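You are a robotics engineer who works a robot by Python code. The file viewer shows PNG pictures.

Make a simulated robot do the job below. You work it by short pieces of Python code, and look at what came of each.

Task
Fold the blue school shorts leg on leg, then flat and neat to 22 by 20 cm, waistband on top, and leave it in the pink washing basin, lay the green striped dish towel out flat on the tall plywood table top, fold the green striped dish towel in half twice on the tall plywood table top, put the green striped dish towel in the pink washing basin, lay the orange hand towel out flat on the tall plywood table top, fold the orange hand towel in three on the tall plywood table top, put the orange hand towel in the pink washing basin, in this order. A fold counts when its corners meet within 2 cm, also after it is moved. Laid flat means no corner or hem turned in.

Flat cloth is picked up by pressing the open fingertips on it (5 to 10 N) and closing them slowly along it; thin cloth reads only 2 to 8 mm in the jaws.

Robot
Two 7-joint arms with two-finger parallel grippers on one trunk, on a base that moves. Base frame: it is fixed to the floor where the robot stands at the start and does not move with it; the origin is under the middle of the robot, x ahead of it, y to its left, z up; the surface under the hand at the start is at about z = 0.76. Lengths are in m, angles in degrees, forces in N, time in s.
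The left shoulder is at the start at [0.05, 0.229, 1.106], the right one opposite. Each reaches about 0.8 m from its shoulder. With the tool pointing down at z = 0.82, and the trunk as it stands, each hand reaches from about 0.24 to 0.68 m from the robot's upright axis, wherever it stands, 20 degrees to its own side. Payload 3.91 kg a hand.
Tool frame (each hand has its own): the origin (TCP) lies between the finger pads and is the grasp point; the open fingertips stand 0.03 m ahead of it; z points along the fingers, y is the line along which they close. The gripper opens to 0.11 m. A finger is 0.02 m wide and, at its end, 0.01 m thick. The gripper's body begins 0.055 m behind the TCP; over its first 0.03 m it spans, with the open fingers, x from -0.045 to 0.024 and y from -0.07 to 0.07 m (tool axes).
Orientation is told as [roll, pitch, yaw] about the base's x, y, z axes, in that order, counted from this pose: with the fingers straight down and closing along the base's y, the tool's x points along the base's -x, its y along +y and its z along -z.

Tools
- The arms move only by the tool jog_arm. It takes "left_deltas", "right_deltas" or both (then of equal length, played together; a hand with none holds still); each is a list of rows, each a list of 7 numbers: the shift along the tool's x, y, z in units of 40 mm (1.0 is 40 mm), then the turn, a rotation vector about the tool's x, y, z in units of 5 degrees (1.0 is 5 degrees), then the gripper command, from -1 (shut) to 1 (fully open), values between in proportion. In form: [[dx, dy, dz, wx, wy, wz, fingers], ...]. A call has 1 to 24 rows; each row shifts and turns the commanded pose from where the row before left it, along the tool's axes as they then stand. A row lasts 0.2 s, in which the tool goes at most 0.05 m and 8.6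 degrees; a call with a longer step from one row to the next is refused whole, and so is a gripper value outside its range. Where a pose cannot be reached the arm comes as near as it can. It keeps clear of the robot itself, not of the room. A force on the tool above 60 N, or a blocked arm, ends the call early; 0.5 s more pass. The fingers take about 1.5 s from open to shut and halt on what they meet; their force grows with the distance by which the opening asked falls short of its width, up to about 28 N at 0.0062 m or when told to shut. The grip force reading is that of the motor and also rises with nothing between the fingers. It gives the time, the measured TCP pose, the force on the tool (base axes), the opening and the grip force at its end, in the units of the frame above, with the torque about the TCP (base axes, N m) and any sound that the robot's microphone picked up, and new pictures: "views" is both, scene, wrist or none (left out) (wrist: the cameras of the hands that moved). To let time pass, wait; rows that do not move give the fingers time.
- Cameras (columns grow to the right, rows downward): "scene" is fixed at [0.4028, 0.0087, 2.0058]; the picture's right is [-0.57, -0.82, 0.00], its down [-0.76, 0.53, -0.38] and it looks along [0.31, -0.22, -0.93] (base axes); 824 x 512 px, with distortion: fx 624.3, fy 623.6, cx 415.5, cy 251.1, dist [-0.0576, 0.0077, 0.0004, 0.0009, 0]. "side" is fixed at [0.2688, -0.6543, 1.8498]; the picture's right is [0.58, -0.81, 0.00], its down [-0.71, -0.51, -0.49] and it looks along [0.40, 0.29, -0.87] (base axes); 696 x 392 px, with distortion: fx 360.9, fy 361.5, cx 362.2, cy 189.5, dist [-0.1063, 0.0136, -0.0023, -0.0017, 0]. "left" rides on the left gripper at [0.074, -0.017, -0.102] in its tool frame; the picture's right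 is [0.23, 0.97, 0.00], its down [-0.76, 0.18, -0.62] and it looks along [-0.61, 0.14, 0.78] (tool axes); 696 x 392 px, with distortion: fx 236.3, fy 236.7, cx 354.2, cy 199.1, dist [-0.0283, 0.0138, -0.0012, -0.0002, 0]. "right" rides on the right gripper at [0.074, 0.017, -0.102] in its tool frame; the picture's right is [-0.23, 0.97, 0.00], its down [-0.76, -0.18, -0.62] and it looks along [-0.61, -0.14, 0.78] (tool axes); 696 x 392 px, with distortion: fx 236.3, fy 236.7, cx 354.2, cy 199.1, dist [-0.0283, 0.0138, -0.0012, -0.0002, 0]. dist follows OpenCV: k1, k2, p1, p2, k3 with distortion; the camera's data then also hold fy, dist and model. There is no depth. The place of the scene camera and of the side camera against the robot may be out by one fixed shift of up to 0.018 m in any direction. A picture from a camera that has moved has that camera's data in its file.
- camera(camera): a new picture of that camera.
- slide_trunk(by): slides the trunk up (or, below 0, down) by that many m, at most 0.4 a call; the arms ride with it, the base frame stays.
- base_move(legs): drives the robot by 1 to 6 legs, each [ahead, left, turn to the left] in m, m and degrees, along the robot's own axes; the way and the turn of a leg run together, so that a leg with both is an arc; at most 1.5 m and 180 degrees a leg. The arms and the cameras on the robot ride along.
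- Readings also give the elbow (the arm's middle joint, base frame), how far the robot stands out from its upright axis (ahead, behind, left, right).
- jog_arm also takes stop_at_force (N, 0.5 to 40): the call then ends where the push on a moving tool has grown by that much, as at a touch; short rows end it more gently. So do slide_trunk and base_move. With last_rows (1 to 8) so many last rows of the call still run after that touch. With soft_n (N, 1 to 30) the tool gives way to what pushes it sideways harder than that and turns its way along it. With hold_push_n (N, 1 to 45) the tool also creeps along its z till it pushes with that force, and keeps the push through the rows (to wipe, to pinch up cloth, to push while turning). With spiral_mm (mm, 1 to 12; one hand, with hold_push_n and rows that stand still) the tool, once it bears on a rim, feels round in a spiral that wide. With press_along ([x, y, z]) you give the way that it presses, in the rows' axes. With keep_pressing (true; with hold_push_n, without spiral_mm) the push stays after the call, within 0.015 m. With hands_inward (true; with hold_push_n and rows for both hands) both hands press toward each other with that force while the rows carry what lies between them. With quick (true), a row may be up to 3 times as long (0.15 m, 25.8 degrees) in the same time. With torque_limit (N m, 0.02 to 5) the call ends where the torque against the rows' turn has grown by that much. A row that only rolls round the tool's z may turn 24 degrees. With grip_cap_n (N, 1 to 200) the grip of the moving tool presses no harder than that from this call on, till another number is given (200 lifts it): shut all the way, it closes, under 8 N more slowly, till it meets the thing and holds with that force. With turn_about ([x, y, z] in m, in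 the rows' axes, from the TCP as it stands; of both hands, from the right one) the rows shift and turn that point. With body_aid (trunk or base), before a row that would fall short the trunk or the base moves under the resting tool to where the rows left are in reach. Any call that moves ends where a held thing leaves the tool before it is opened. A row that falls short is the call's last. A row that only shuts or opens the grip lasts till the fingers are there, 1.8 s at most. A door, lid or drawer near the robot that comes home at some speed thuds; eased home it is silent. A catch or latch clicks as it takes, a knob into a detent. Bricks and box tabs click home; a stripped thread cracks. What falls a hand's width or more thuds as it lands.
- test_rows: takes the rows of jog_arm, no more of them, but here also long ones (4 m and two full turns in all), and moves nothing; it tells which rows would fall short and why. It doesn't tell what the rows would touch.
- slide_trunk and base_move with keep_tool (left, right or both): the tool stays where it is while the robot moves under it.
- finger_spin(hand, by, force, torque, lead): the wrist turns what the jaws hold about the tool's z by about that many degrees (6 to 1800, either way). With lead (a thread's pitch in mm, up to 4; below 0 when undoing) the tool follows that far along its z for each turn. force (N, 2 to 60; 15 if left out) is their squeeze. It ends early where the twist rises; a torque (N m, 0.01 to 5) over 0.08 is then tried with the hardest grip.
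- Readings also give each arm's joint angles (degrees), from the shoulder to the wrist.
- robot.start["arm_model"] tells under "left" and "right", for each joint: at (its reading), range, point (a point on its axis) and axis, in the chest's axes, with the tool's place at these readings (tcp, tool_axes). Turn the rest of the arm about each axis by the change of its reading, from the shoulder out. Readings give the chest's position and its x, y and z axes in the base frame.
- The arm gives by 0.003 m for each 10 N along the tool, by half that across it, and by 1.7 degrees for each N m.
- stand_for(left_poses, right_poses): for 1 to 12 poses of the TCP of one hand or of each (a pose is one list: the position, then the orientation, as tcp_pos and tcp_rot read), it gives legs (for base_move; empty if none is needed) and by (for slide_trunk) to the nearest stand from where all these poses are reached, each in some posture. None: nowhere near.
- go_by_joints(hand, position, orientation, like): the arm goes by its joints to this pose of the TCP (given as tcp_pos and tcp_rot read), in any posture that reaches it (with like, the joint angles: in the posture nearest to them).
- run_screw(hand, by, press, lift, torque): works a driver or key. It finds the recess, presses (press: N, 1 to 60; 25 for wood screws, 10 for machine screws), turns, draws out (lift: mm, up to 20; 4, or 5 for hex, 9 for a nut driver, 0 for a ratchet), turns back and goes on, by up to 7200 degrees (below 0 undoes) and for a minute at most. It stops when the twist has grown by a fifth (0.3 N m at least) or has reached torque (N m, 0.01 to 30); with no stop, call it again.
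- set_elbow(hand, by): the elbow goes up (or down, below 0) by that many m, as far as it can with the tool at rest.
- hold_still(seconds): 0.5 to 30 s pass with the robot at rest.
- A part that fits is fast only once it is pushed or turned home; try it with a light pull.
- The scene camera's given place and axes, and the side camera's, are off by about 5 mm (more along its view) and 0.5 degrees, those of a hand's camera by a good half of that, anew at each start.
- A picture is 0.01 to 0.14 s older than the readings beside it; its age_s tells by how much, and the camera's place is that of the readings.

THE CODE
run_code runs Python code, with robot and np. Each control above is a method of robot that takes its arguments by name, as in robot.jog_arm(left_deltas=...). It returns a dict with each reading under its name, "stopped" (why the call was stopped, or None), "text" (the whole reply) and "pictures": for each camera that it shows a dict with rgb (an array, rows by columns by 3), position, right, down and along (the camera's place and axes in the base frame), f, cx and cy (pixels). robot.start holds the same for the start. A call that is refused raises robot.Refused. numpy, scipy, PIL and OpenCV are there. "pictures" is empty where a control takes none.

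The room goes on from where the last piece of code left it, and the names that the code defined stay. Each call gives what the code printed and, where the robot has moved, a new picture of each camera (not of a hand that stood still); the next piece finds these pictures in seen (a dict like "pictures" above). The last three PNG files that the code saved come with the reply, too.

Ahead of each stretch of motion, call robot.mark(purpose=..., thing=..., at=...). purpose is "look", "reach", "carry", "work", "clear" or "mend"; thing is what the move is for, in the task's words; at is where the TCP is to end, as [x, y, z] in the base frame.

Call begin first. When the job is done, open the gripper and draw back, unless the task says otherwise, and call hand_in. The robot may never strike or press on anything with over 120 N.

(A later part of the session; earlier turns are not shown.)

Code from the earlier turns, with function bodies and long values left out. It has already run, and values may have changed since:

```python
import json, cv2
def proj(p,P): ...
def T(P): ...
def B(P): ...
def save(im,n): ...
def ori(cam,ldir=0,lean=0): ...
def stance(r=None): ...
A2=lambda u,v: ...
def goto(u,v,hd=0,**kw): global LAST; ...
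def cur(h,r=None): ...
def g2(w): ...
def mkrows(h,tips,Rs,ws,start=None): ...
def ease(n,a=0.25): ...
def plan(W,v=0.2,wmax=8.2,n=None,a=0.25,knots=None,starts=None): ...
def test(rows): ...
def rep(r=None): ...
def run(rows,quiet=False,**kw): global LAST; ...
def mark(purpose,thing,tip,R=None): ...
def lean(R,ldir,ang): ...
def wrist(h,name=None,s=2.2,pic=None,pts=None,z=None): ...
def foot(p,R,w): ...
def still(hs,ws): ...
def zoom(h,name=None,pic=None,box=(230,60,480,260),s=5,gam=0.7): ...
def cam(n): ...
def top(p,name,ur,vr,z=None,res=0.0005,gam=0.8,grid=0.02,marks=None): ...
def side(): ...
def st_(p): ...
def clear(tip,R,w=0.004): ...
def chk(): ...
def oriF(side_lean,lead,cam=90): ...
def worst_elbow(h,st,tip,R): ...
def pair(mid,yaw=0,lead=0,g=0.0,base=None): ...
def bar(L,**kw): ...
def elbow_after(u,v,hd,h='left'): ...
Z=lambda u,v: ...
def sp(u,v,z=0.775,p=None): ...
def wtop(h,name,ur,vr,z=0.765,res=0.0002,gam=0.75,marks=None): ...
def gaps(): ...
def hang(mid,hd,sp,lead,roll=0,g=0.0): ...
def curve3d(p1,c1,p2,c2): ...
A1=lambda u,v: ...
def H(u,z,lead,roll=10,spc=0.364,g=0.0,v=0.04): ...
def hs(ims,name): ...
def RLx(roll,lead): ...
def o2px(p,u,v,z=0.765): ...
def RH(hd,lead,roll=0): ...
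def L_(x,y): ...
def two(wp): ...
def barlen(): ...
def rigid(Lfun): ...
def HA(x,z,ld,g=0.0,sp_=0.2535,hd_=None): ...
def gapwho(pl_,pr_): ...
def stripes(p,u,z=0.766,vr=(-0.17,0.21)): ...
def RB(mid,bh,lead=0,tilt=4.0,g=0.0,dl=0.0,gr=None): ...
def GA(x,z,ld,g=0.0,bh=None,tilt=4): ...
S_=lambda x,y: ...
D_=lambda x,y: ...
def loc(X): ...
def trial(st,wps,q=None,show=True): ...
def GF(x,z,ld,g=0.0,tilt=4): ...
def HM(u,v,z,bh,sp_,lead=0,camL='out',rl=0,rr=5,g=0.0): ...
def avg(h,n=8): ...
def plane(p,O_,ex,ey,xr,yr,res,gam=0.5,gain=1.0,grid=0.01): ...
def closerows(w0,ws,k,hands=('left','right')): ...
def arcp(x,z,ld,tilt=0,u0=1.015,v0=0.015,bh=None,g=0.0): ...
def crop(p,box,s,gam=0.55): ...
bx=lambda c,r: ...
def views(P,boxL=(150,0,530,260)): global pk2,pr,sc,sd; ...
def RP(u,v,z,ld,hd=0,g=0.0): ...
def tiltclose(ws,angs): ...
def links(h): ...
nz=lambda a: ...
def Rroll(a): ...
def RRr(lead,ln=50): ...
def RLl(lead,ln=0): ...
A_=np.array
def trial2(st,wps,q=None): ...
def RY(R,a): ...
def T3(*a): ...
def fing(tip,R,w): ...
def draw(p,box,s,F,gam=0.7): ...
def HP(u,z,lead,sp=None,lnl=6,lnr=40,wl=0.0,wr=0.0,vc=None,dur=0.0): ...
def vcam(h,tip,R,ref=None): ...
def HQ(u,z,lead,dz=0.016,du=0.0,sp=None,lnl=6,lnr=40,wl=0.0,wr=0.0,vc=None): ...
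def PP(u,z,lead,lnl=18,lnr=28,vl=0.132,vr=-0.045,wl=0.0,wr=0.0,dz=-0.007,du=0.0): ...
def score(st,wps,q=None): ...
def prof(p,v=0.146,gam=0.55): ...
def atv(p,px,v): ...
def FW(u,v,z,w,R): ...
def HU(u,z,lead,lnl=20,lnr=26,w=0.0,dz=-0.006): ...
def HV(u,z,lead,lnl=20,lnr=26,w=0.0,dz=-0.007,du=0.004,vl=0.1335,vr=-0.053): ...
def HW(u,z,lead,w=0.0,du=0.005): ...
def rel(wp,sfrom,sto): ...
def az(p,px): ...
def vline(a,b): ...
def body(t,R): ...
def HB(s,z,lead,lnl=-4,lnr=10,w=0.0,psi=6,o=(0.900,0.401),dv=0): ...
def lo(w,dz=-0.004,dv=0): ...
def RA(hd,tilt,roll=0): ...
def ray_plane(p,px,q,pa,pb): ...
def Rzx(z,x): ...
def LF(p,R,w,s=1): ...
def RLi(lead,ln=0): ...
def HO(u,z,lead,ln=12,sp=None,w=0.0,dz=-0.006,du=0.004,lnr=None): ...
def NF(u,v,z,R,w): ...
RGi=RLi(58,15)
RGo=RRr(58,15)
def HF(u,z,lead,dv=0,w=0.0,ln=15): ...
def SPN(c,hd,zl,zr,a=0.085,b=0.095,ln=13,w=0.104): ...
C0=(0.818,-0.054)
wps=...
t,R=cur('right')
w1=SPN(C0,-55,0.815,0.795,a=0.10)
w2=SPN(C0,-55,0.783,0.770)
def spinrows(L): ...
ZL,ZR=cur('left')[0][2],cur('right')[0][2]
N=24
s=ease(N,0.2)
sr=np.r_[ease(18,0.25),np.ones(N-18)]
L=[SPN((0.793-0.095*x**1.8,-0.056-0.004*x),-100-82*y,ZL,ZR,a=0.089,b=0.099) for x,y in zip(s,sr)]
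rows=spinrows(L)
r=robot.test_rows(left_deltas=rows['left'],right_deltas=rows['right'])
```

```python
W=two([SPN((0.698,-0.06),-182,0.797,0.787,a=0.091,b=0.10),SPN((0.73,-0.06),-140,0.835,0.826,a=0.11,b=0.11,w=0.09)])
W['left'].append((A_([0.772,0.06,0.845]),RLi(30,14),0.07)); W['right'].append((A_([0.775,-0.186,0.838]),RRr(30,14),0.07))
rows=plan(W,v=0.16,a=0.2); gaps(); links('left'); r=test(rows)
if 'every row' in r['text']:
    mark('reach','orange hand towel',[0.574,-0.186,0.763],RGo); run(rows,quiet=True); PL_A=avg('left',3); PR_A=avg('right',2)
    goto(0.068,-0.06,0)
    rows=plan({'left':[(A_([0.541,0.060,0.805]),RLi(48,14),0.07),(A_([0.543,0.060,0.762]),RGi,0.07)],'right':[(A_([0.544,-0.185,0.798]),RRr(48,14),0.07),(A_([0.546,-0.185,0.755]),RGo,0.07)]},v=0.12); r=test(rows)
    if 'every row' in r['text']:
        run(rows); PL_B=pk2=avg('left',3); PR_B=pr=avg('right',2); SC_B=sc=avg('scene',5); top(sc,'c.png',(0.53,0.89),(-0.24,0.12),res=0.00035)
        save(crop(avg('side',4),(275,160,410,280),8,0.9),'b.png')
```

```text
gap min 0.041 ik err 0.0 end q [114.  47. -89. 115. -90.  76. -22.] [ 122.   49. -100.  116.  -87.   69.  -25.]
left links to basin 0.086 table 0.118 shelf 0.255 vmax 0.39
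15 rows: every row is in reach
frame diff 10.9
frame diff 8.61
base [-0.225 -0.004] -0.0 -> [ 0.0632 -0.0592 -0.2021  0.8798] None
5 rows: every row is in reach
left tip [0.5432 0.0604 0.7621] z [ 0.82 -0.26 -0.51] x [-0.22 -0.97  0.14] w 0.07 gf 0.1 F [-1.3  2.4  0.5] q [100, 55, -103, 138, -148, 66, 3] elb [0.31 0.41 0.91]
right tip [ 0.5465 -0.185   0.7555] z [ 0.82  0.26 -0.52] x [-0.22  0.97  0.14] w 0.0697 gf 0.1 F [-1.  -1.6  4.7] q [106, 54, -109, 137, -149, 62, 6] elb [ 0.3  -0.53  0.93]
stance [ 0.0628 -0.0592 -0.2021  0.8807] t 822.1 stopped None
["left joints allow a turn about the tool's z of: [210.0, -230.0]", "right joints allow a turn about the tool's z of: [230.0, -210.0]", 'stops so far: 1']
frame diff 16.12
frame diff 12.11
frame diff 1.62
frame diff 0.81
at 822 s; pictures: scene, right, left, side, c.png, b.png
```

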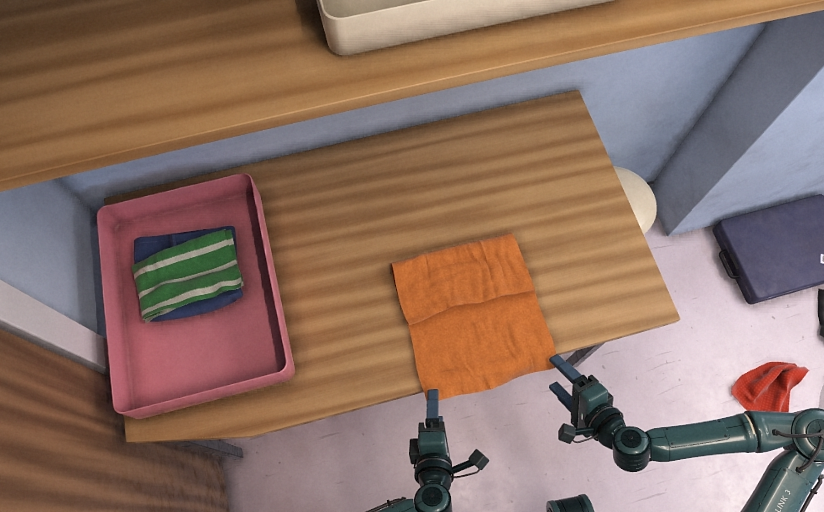

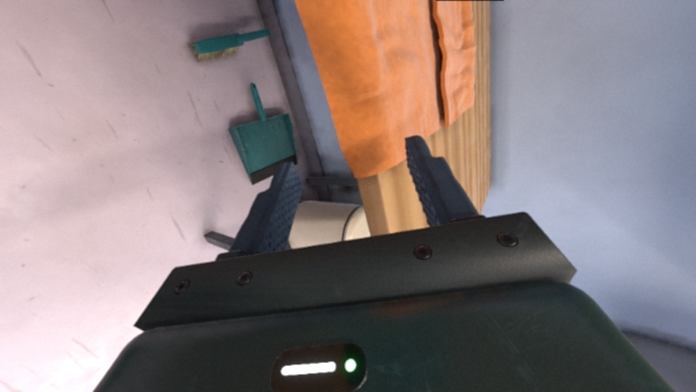

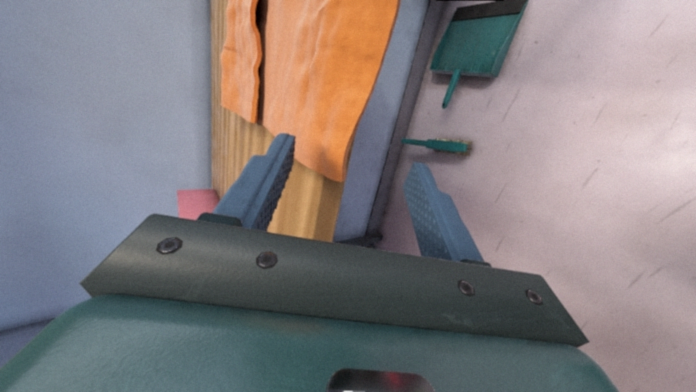

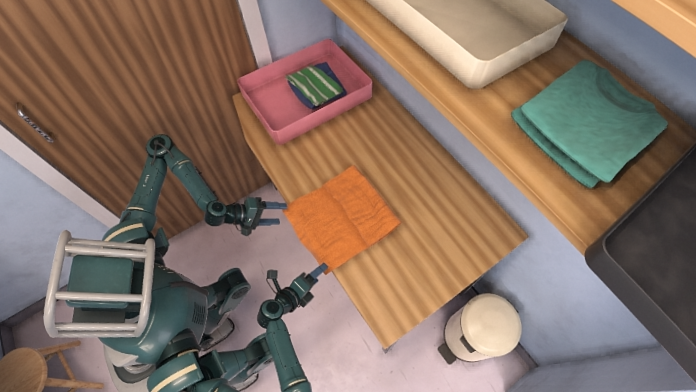

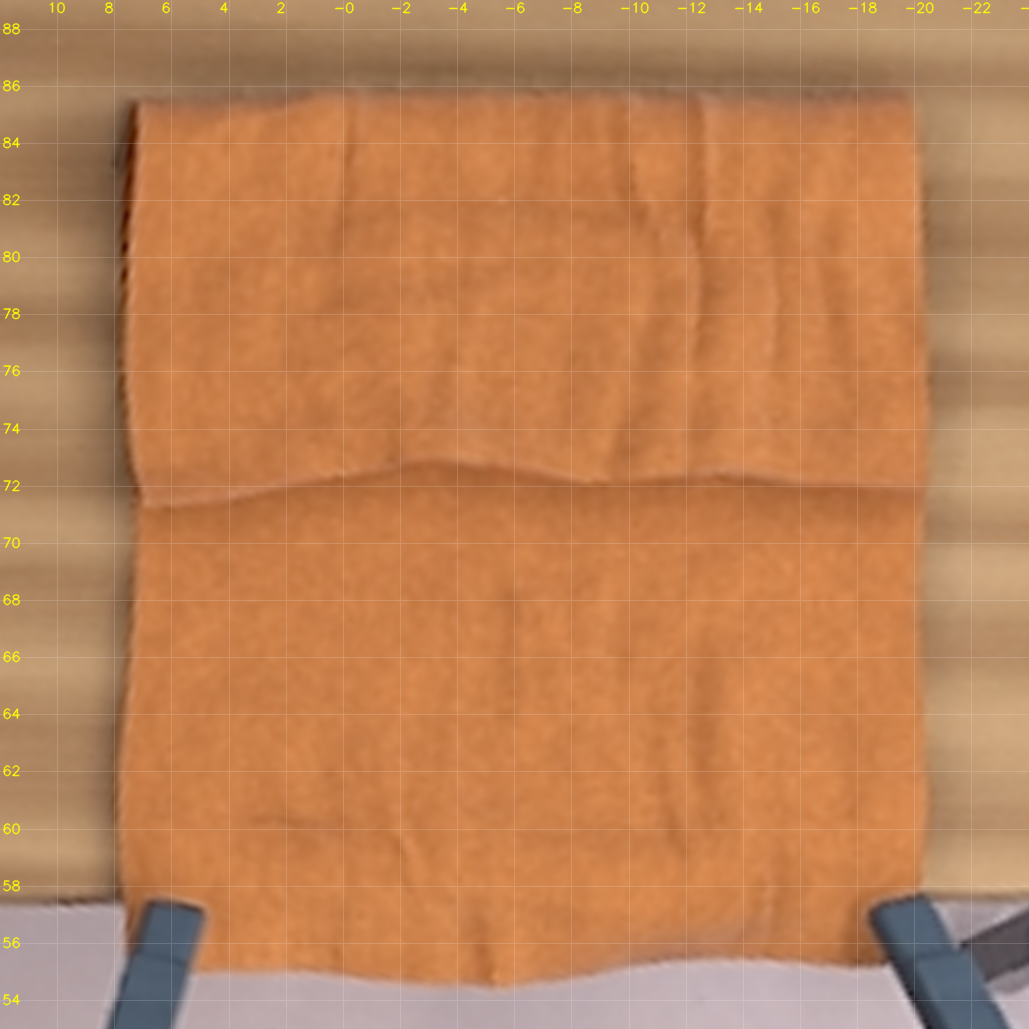

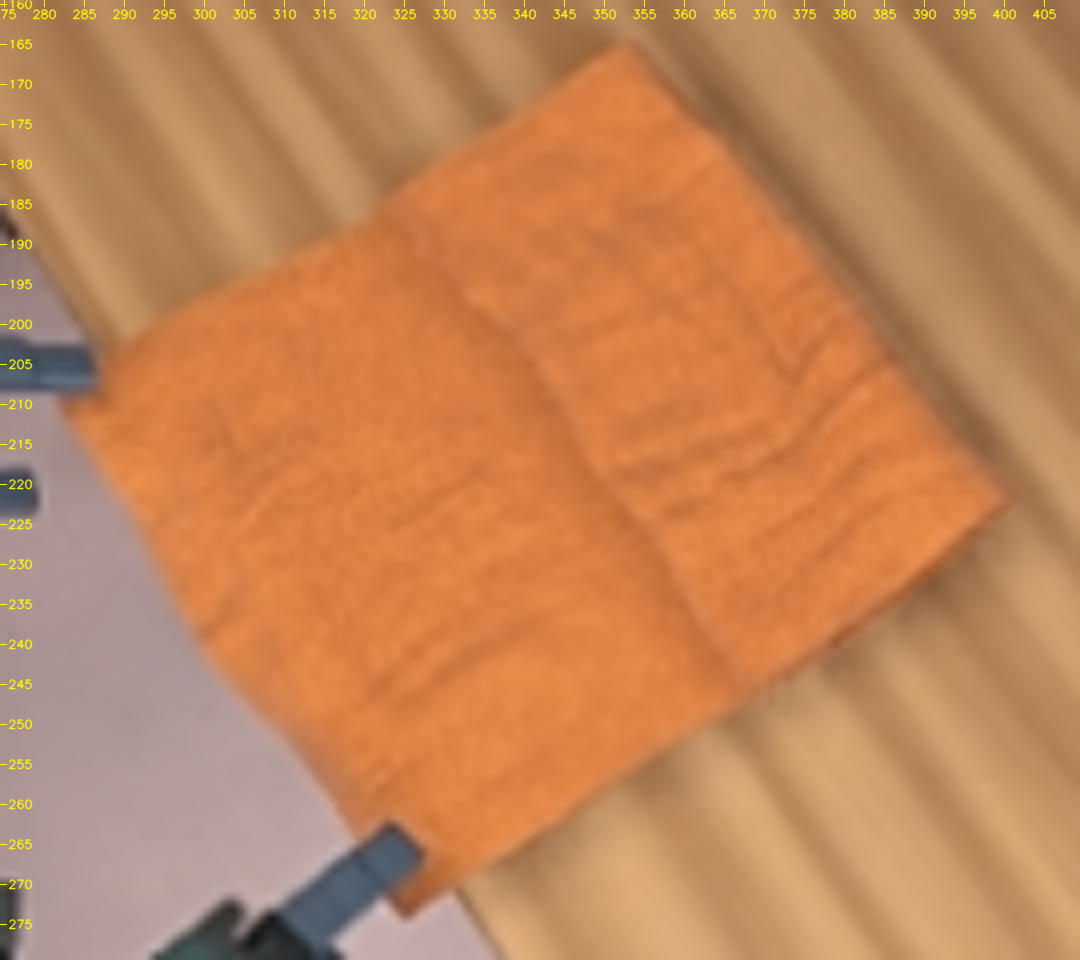

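```python
WL=[FW(0.565,0.059,0.730,0.066,RGi),FW(0.5685,0.059,0.742,0.056,RGi),FW(0.567,0.059,0.754,0.042,RGi),FW(0.568,0.059,0.767,0.018,RGi)]
WR=[FW(0.568,-0.184,0.724,0.066,RGo),FW(0.571,-0.184,0.736,0.056,RGo),FW(0.571,-0.184,0.747,0.042,RGo),FW(0.5715,-0.184,0.760,0.018,RGo)]
rows=plan({'left':WL,'right':WR},v=0.04,a=0.15); r=test(rows)
if 'every row' in r['text']:
    r=run(rows,stop_at_force=7,quiet=True); pk2=avg('left',2); pr=avg('right',2)
    a=np.hstack([crop(pk2,(300,110,410,210),6,0.7),crop(pr,(300,110,410,210),6,0.8)])
    if not r['stopped']:
        rows=plan({'left':[FW(0.569,0.059,0.769,0.010,RGi),FW(0.570,0.059,0.770,0.0,RGi)],'right':[FW(0.573,-0.184,0.762,0.010,RGo),FW(0.574,-0.184,0.763,0.0,RGo)]},n=2,a=0)
        for h in rows: rows[h][0][6]=g2(0.011); rows[h][1][6]=-1
        run(rows,quiet=True); run(still(['left','right'],[0.0,0.0]))
        PG2=(avg('left',3),avg('right',2))
        save(np.vstack([a,np.hstack([crop(PG2[0],(300,110,410,210),6,0.7),crop(PG2[1],(300,110,410,210),6,0.8)])]),'a.png')
```

```text
12 rows: every row is in reach
frame diff 2.88
frame diff 6.8
left tip [0.5698 0.0594 0.77  ] z [ 0.82 -0.26 -0.51] x [-0.22 -0.97  0.14] w 0.0027 gf 28.1 F [-1.3  2.4  0.7] q [102, 53, -102, 133, -145, 62, 0] elb [0.31 0.4  0.92]
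right tip [ 0.5746 -0.1846  0.7629] z [ 0.82  0.27 -0.51] x [-0.23  0.96  0.14] w 0.0027 gf 28.2 F [-0.8 -1.5  4.6] q [107, 53, -109, 132, -147, 57, 3] elb [ 0.31 -0.53  0.93]
stance [ 0.0627 -0.0592 -0.2021  0.8796] t 827.0 stopped None
["left joints allow a turn about the tool's z of: [210.0, -230.0]", "right joints allow a turn about the tool's z of: [240.0, -210.0]", 'stops so far: 1']
frame diff 4.37
frame diff 6.85
at 827 s; pictures: scene, right, left, side, a.png
```

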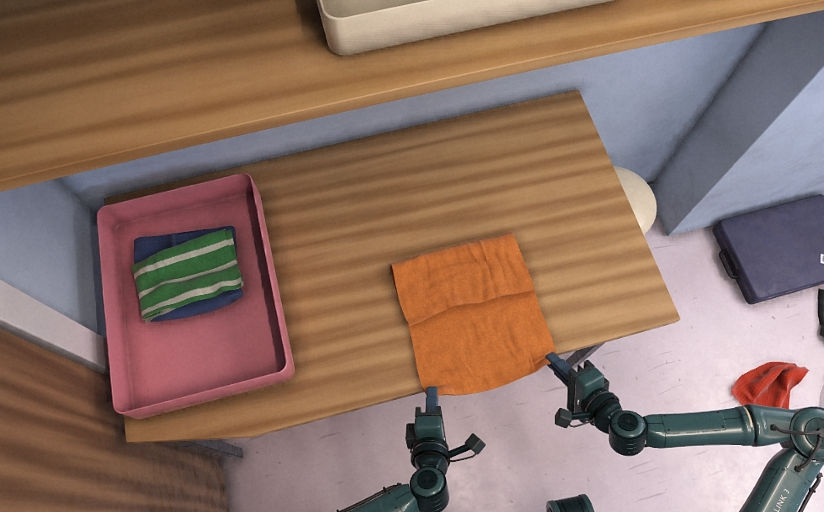

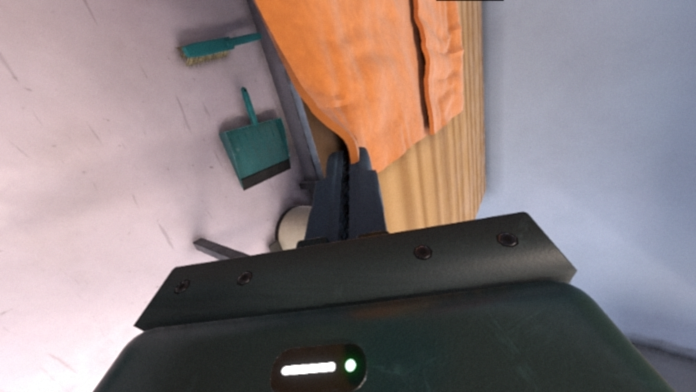

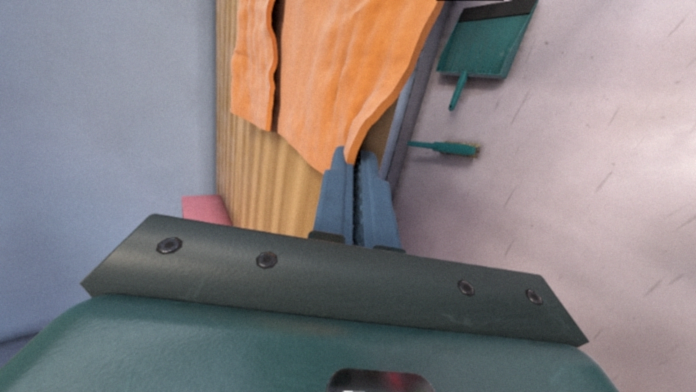

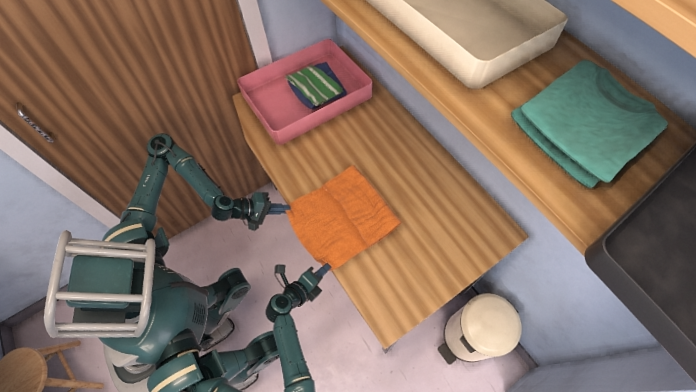

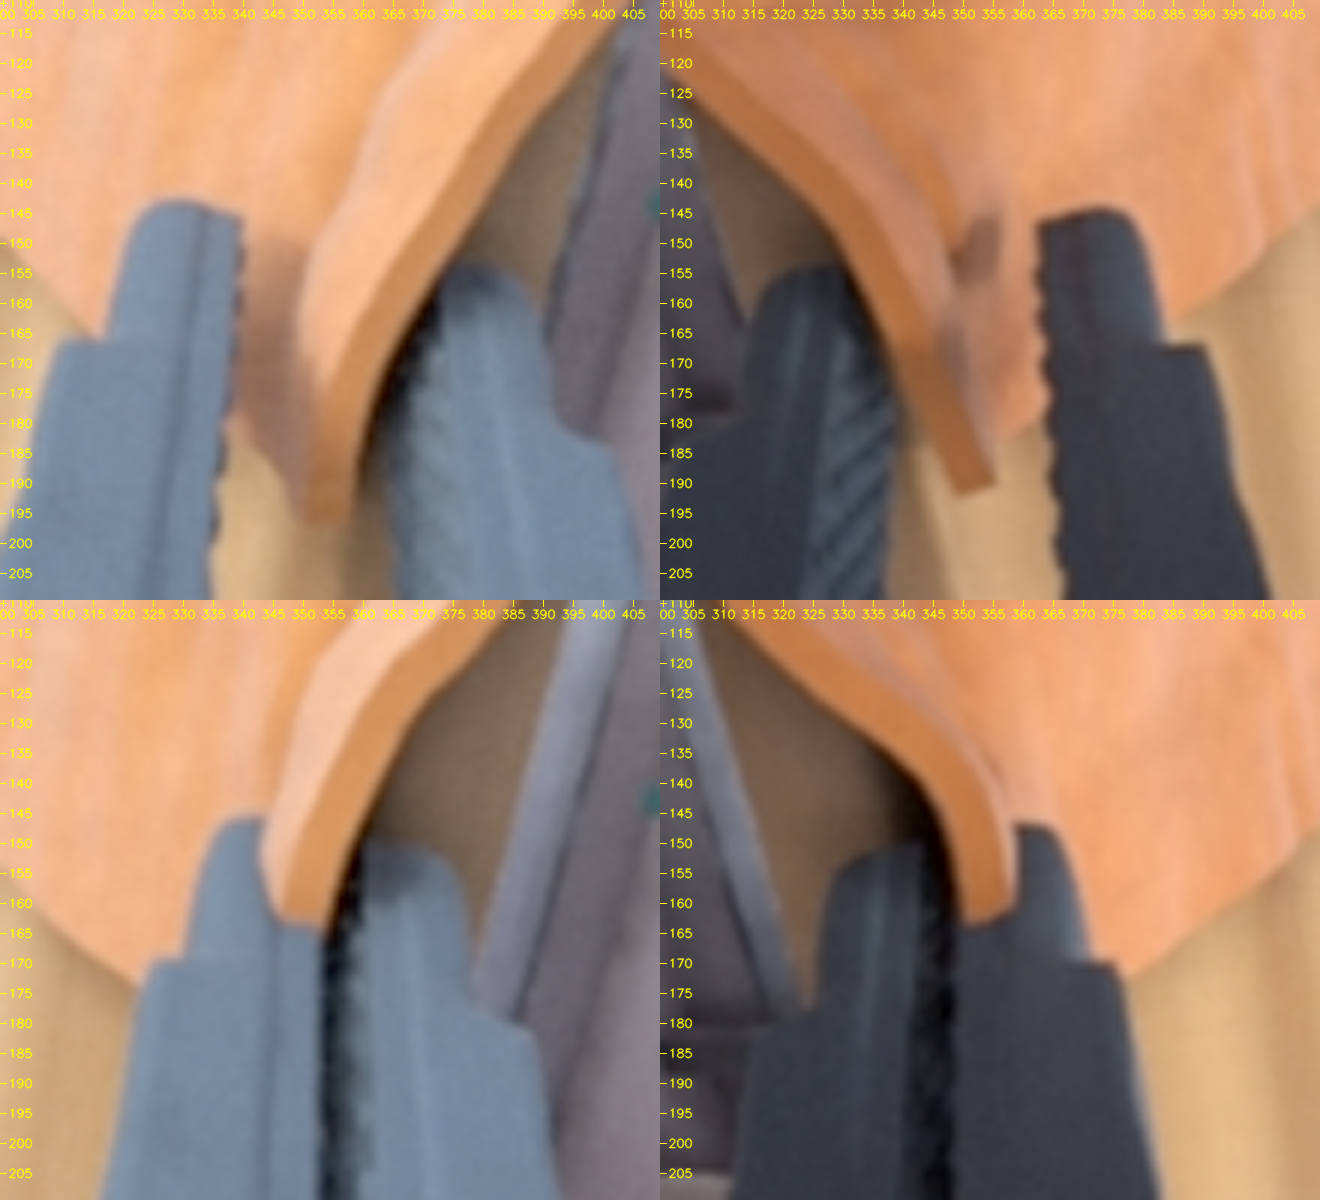

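```python
VC=-0.0628; SP=0.244
rows=plan(two([HF(0.579,0.80,50),HF(0.605,0.84,32)]),v=0.09,a=0.3); r=test(rows)
if 'every row' in r['text']:
    mark('work','orange hand towel',HF(0.81,0.79,-6)[1][0],RRr(-6,15)); run(rows,quiet=True); goto(0.212,-0.059,0,); print(cur('left')[0],cur('right')[0])
    rows=plan(two([HF(0.785,0.822,12),HF(0.808,0.790,-6)]),v=0.07,a=0.3); r=test(rows)
    if 'every row' in r['text']:
        run(rows,stop_at_force=6); sc=avg('scene',3); top(sc,'c.png',(0.66,0.90),(-0.24,0.12),res=0.0003); pk2=avg('left',3); pr=avg('right',2)
```

```text
6 rows: every row is in reach
base [0.149 0.   ] 0.2 -> [ 0.2117 -0.0592  0.028   0.8796] None
[0.7539 0.0612 0.8392] [ 0.759  -0.1819  0.8333]
8 rows: every row is in reach
left tip [0.8075 0.0585 0.7906] z [-0.1  -0.26 -0.96] x [ 0.03 -0.97  0.26] w 0.0027 gf 28.0 F [ 0.1  0.4 -0.8] q [103, 15, -93, 42, -66, 98, -60] elb [0.56 0.23 0.95]
right tip [ 0.8123 -0.1854  0.7821] z [-0.1   0.26 -0.96] x [0.02 0.97 0.26] w 0.0027 gf 28.1 F [ 0.1  0.1 -0.5] q [104, 16, -99, 41, -61, 96, -62] elb [ 0.56 -0.35  0.95]
stance [ 0.2123 -0.0593  0.0226  0.8796] t 835.6 stopped None
["left joints allow a turn about the tool's z of: [110.0, -240.0]", "right joints allow a turn about the tool's z of: [240.0, -110.0]", 'stops so far: 1']
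frame diff 1.62
frame diff 2.44
frame diff 9.03
at 836 s; pictures: scene, right, left, side, c.png
```

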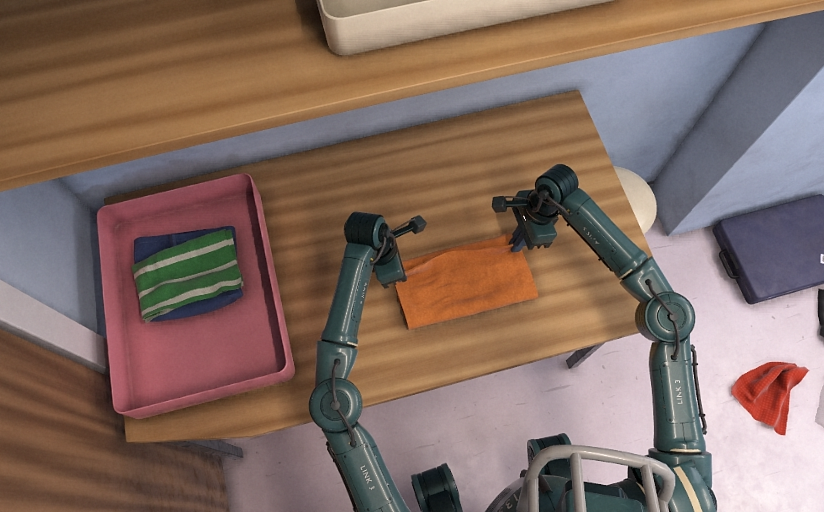

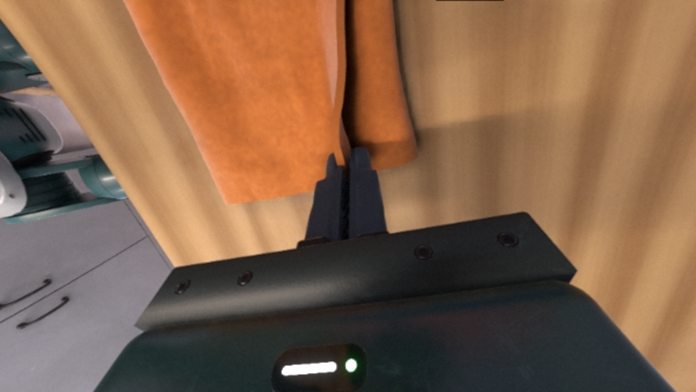

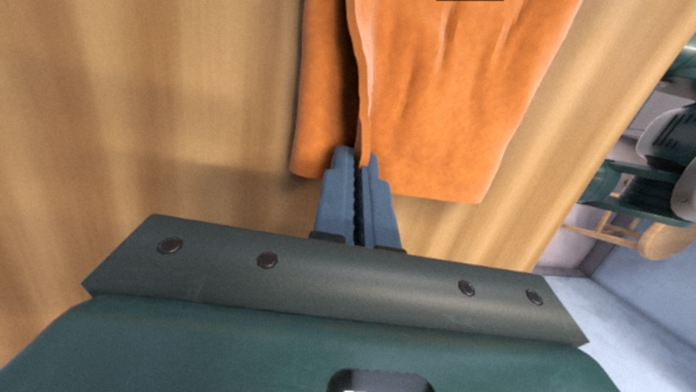

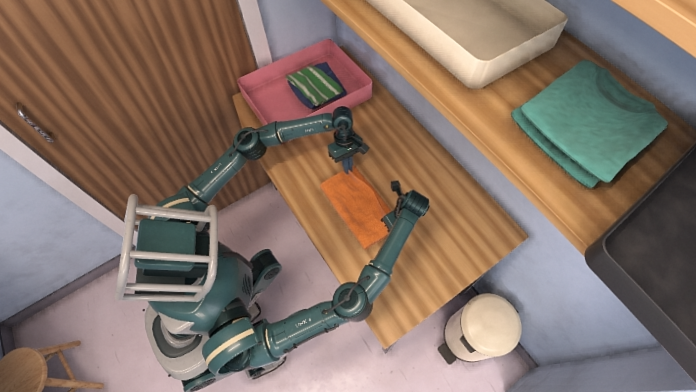

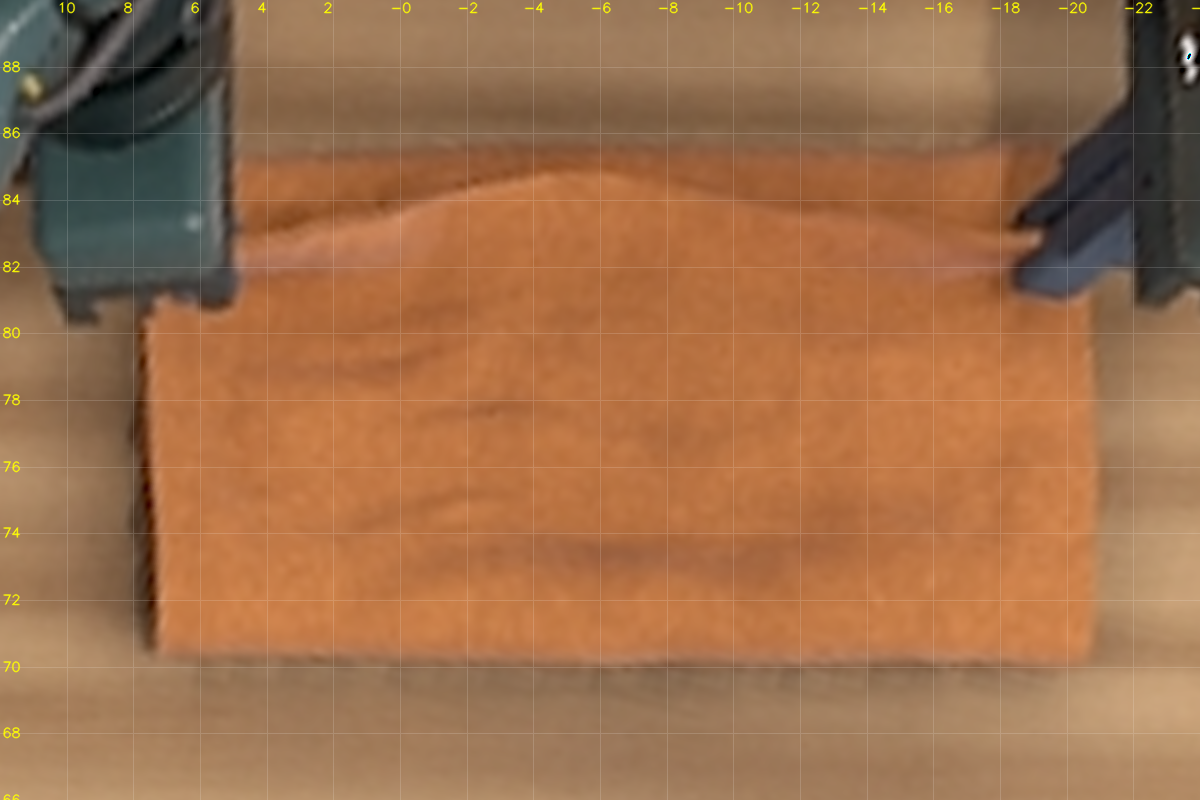

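```python
WPS=[HF(0.811,0.791,-5,0,0.016),HF(0.830,0.791,2,0,0.026),HF(0.852,0.798,10,0,0.036),HF(0.848,0.83,16,0,0.05),HF(0.79,0.845,16,0,0.06)]
rows=plan(two(WPS),v=0.1,a=0.1,knots=[0,0.17,0.37,0.56,0.76,1],n=15); gaps(); r=test(rows)
if 'every row' in r['text']:
    mark('clear','orange hand towel',WPS[-1][1][0],WPS[-1][1][1]); run(rows); LAST=robot.hold_still(seconds=2.0); sc=avg('scene',4); top(sc,'c.png',(0.66,0.90),(-0.24,0.12),res=0.0003)
    PL_A=pk2=avg('left',4); PR_A=pr=avg('right',3)
    hs([crop(pk2,(280,100,500,220),4,0.8),crop(pr,(200,100,420,220),4,0.9)],'a.png')
```

```text
gap min 0.109 ik err 0.0 end q [111.  32. -92.  77. -75.  81. -45.] [115.  32. -99.  77. -71.  77. -48.]
15 rows: every row is in reach
left tip [0.7895 0.0597 0.8443] z [ 0.27 -0.26 -0.93] x [-0.08 -0.97  0.25] w 0.0609 gf 0.0 F [-0.6  0.8 -0.2] q [112, 32, -93, 78, -75, 80, -46] elb [0.52 0.32 0.98]
right tip [ 0.795  -0.1844  0.8383] z [ 0.26  0.26 -0.93] x [-0.07  0.97  0.25] w 0.0598 gf 0.2 F [ 0.2 -0.5  1.1] q [115, 32, -100, 76, -70, 76, -48] elb [ 0.51 -0.43  0.99]
stance [ 0.212  -0.0591  0.0226  0.8803] t 839.3 stopped None
["left joints allow a turn about the tool's z of: [120.0, -240.0]", "right joints allow a turn about the tool's z of: [240.0, -120.0]", 'stops so far: 1']
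frame diff 1.62
frame diff 5.59
frame diff 12.11
at 841 s; pictures: scene, right, left, side, c.png, a.png
```

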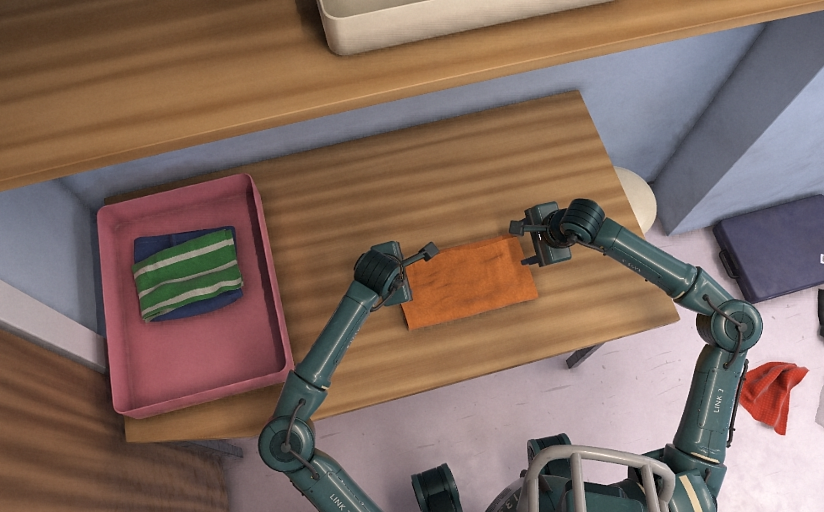

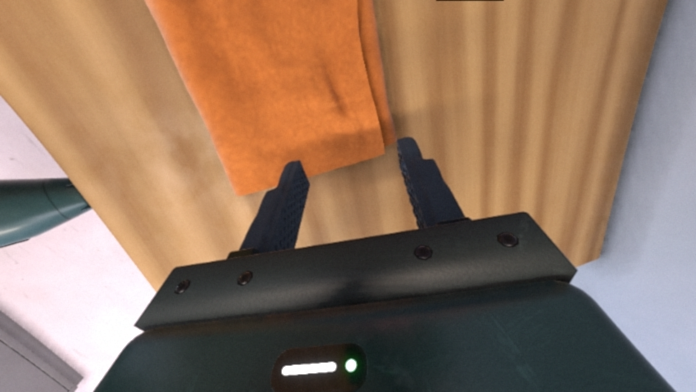

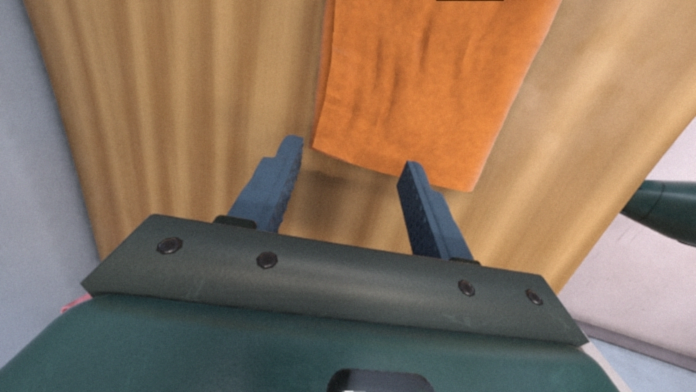

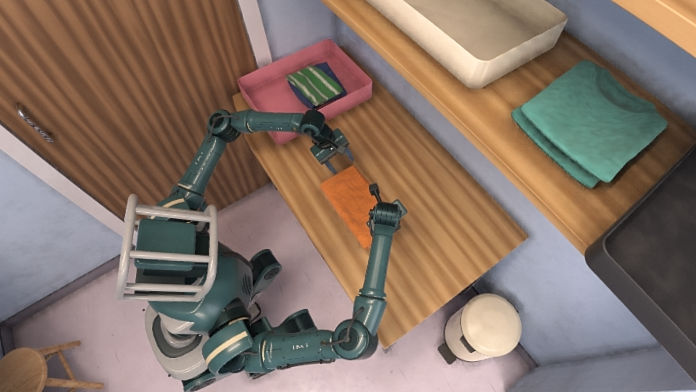

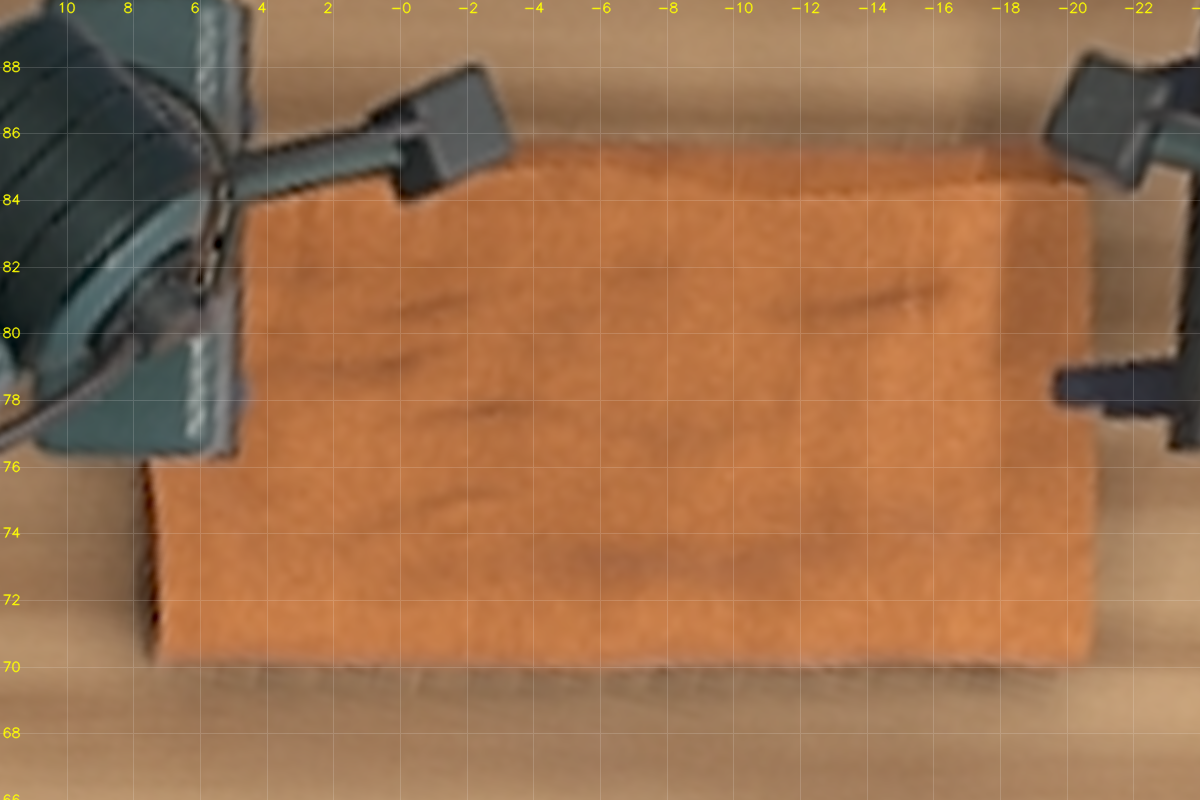

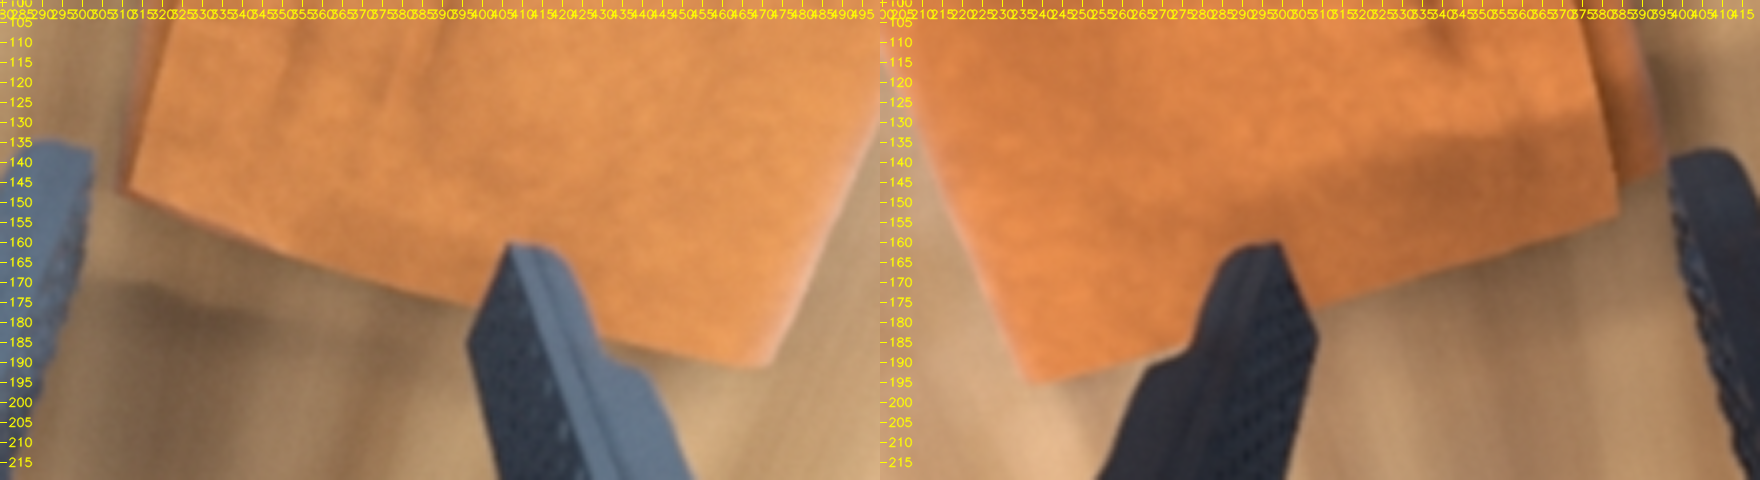

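```python
Rv=lean(ori(-90),-90,42); tv=A_([0.778,-0.225,0.805])
vc=vcam('right',tv,Rv); print(T(vc['position']),proj(vc,B(A_([[0.70,-0.203,0.765],[0.855,-0.203,0.765]]))))
W={'right':[(A_([0.785,-0.21,0.84]),lean(ori(30),-90,20),0.08),(A_([0.78,-0.225,0.83]),lean(ori(-35),-90,28),0.10),(tv,Rv,0.11)]}
rows=plan(W,v=0.12); gaps(); chk(); r=test(rows)
if 'every row' in r['text']:
    mark('look','orange hand towel',tv,Rv); run(rows); PR_B=pr=avg('right',6)
    px=np.array(proj(pr,B(A_([[0.70,-0.203,0.765],[0.855,-0.203,0.765]])))).astype(int); print(px)
    hs([crop(pr,(x-35,y-35,x+35,y+35),11,0.7) for x,y in px],'a.png')
```

```text
[ 0.761  -0.3683  0.8536] [[457.2383  98.1979]
 [259.2209 144.1728]]
gap min 0.11 ik err 0.0 end q [112.  32. -93.  77. -75.  80. -46.] [ 115.   39. -118.   67.  -28.   73.  105.]
right body over table 0.071 to basin 0.454 top 1.101
28 rows: every row is in reach
left tip [0.7896 0.0599 0.8443] z [ 0.27 -0.26 -0.93] x [-0.08 -0.97  0.25] w 0.0609 gf 0.1 F [-0.3  0.9 -0.1] q [112, 32, -93, 77, -75, 80, -46] elb [0.52 0.32 0.98]
right tip [ 0.7781 -0.2248  0.8043] z [ 0.    0.67 -0.75] x [-0.01 -0.75 -0.67] w 0.1091 gf 0.0 F [ 1.1 -0.6  1.1] q [114, 40, -117, 68, -29, 73, 106] elb [ 0.49 -0.47  0.97]
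stance [ 0.2123 -0.0591  0.0226  0.8794] t 847.9 stopped None
["right joints allow a turn about the tool's z of: [80.0, -290.0]", 'stops so far: 1']
frame diff 2.74
[[458  96]
 [259 142]]
at 848 s; pictures: scene, right, side, a.png
```

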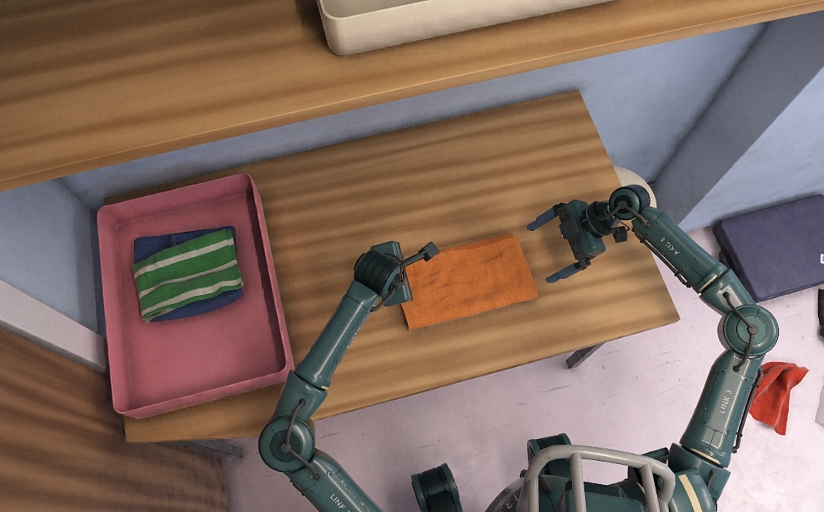

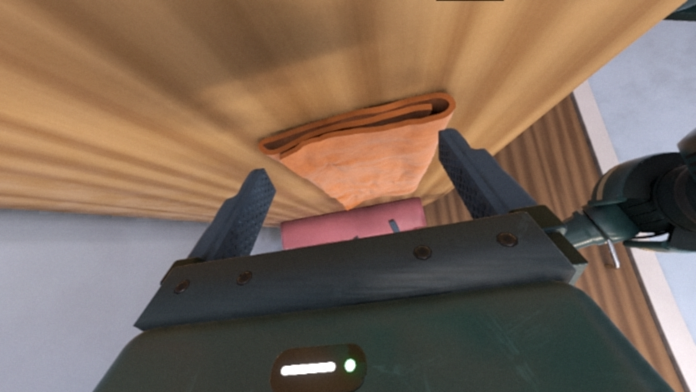

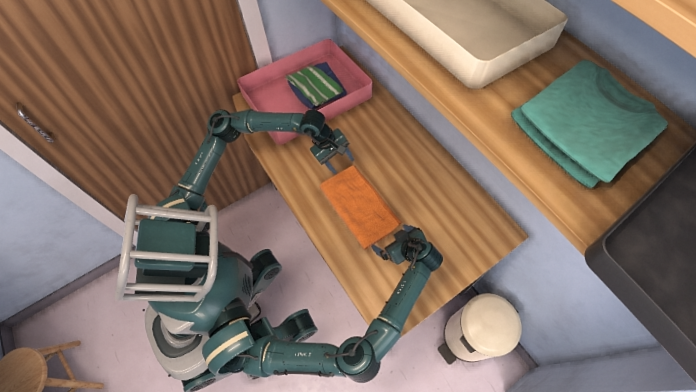

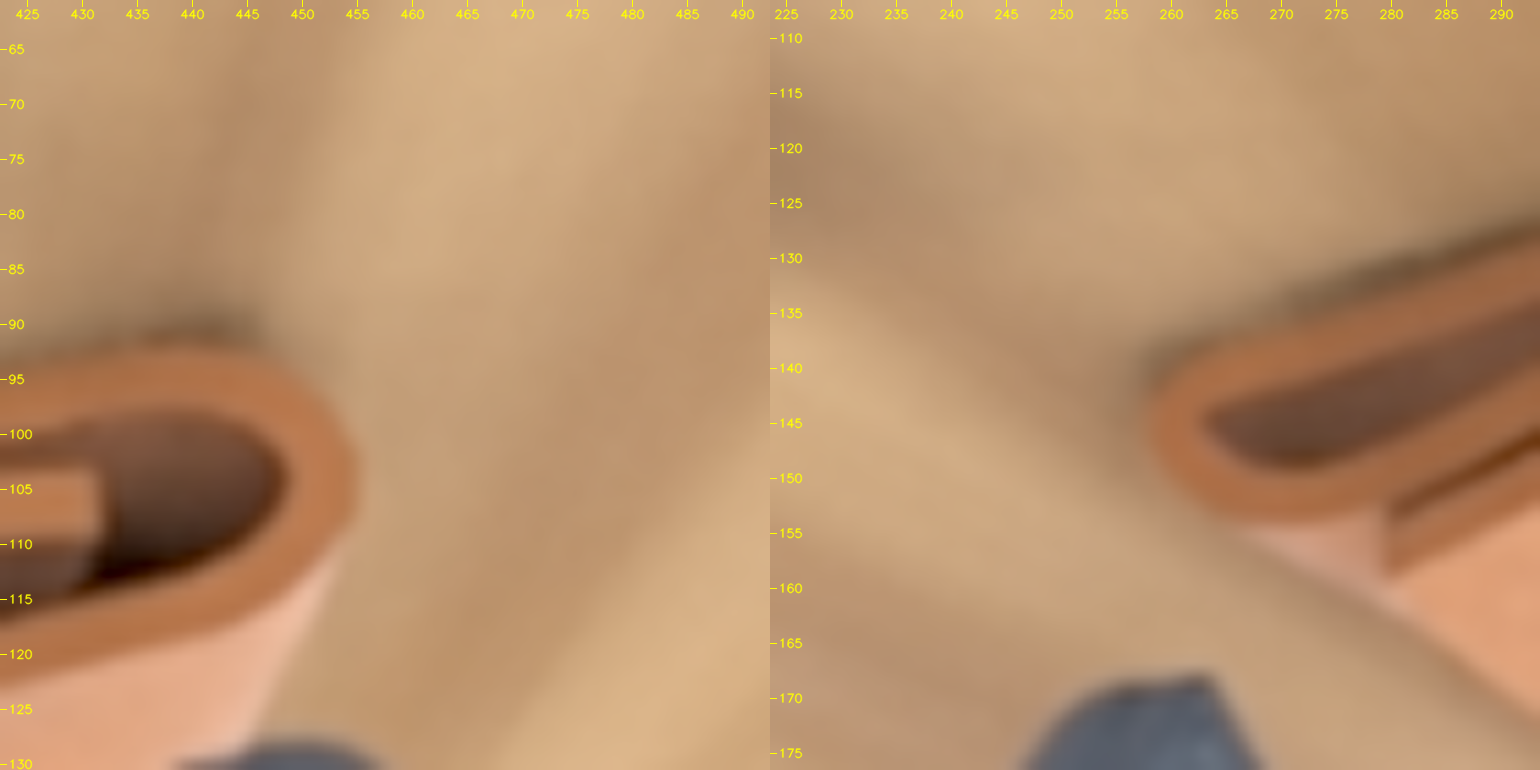

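```python
def profile(p,v,ur,zr,res=0.00014,gam=0.7,name='a.png'):
    us=np.arange(ur[0],ur[1],res); zs=np.arange(zr[1],zr[0],-res); U,Z=np.meshgrid(us,zs); P=np.c_[U.ravel(),np.full(U.size,v),Z.ravel()]
    uv=np.asarray(proj(p,B(P))).reshape(*U.shape,2).astype(np.float32)
    im=cv2.remap(p['rgb'].astype(np.float32),uv[...,0],uv[...,1],cv2.INTER_CUBIC); im=(255*np.clip(im/255,0,1)**gam).astype(np.uint8)
    for u in np.arange(np.ceil(ur[0]*100),ur[1]*100): x=int((u/100-ur[0])/res); cv2.line(im,(x,0),(x,12),(255,255,0),1); cv2.putText(im,'%d'%u,(x-9,26),0,0.45,(255,255,0),1,cv2.LINE_AA)
    for z in np.arange(np.ceil(zr[0]*100),zr[1]*100): y=int((zr[1]-z/100)/res); cv2.line(im,(0,y),(12,y),(255,255,0),1); cv2.putText(im,'%d'%z,(14,y+4),0,0.45,(255,255,0),1,cv2.LINE_AA)
    save(im,name); return im
profile(pr,-0.203,(0.685,0.875),(0.745,0.80))
for n,px in (('inner hem',(432,106)),('apex2',(452,104)),('apex1',(260.5,145)),('outer hem',(279.5,157)),('low1',(270,139.5)),('top1',(270,152))): print(n,atv(pr,px,-0.203))
```

```text
inner hem [ 0.7191 -0.203   0.7678]
apex2 [ 0.7054 -0.203   0.7698]
apex1 [ 0.8545 -0.203   0.767 ]
outer hem [ 0.8392 -0.203   0.7807]
low1 [ 0.8458 -0.203   0.7643]
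top1 [ 0.8468 -0.203   0.7748]
at 848 s; pictures: a.png
```

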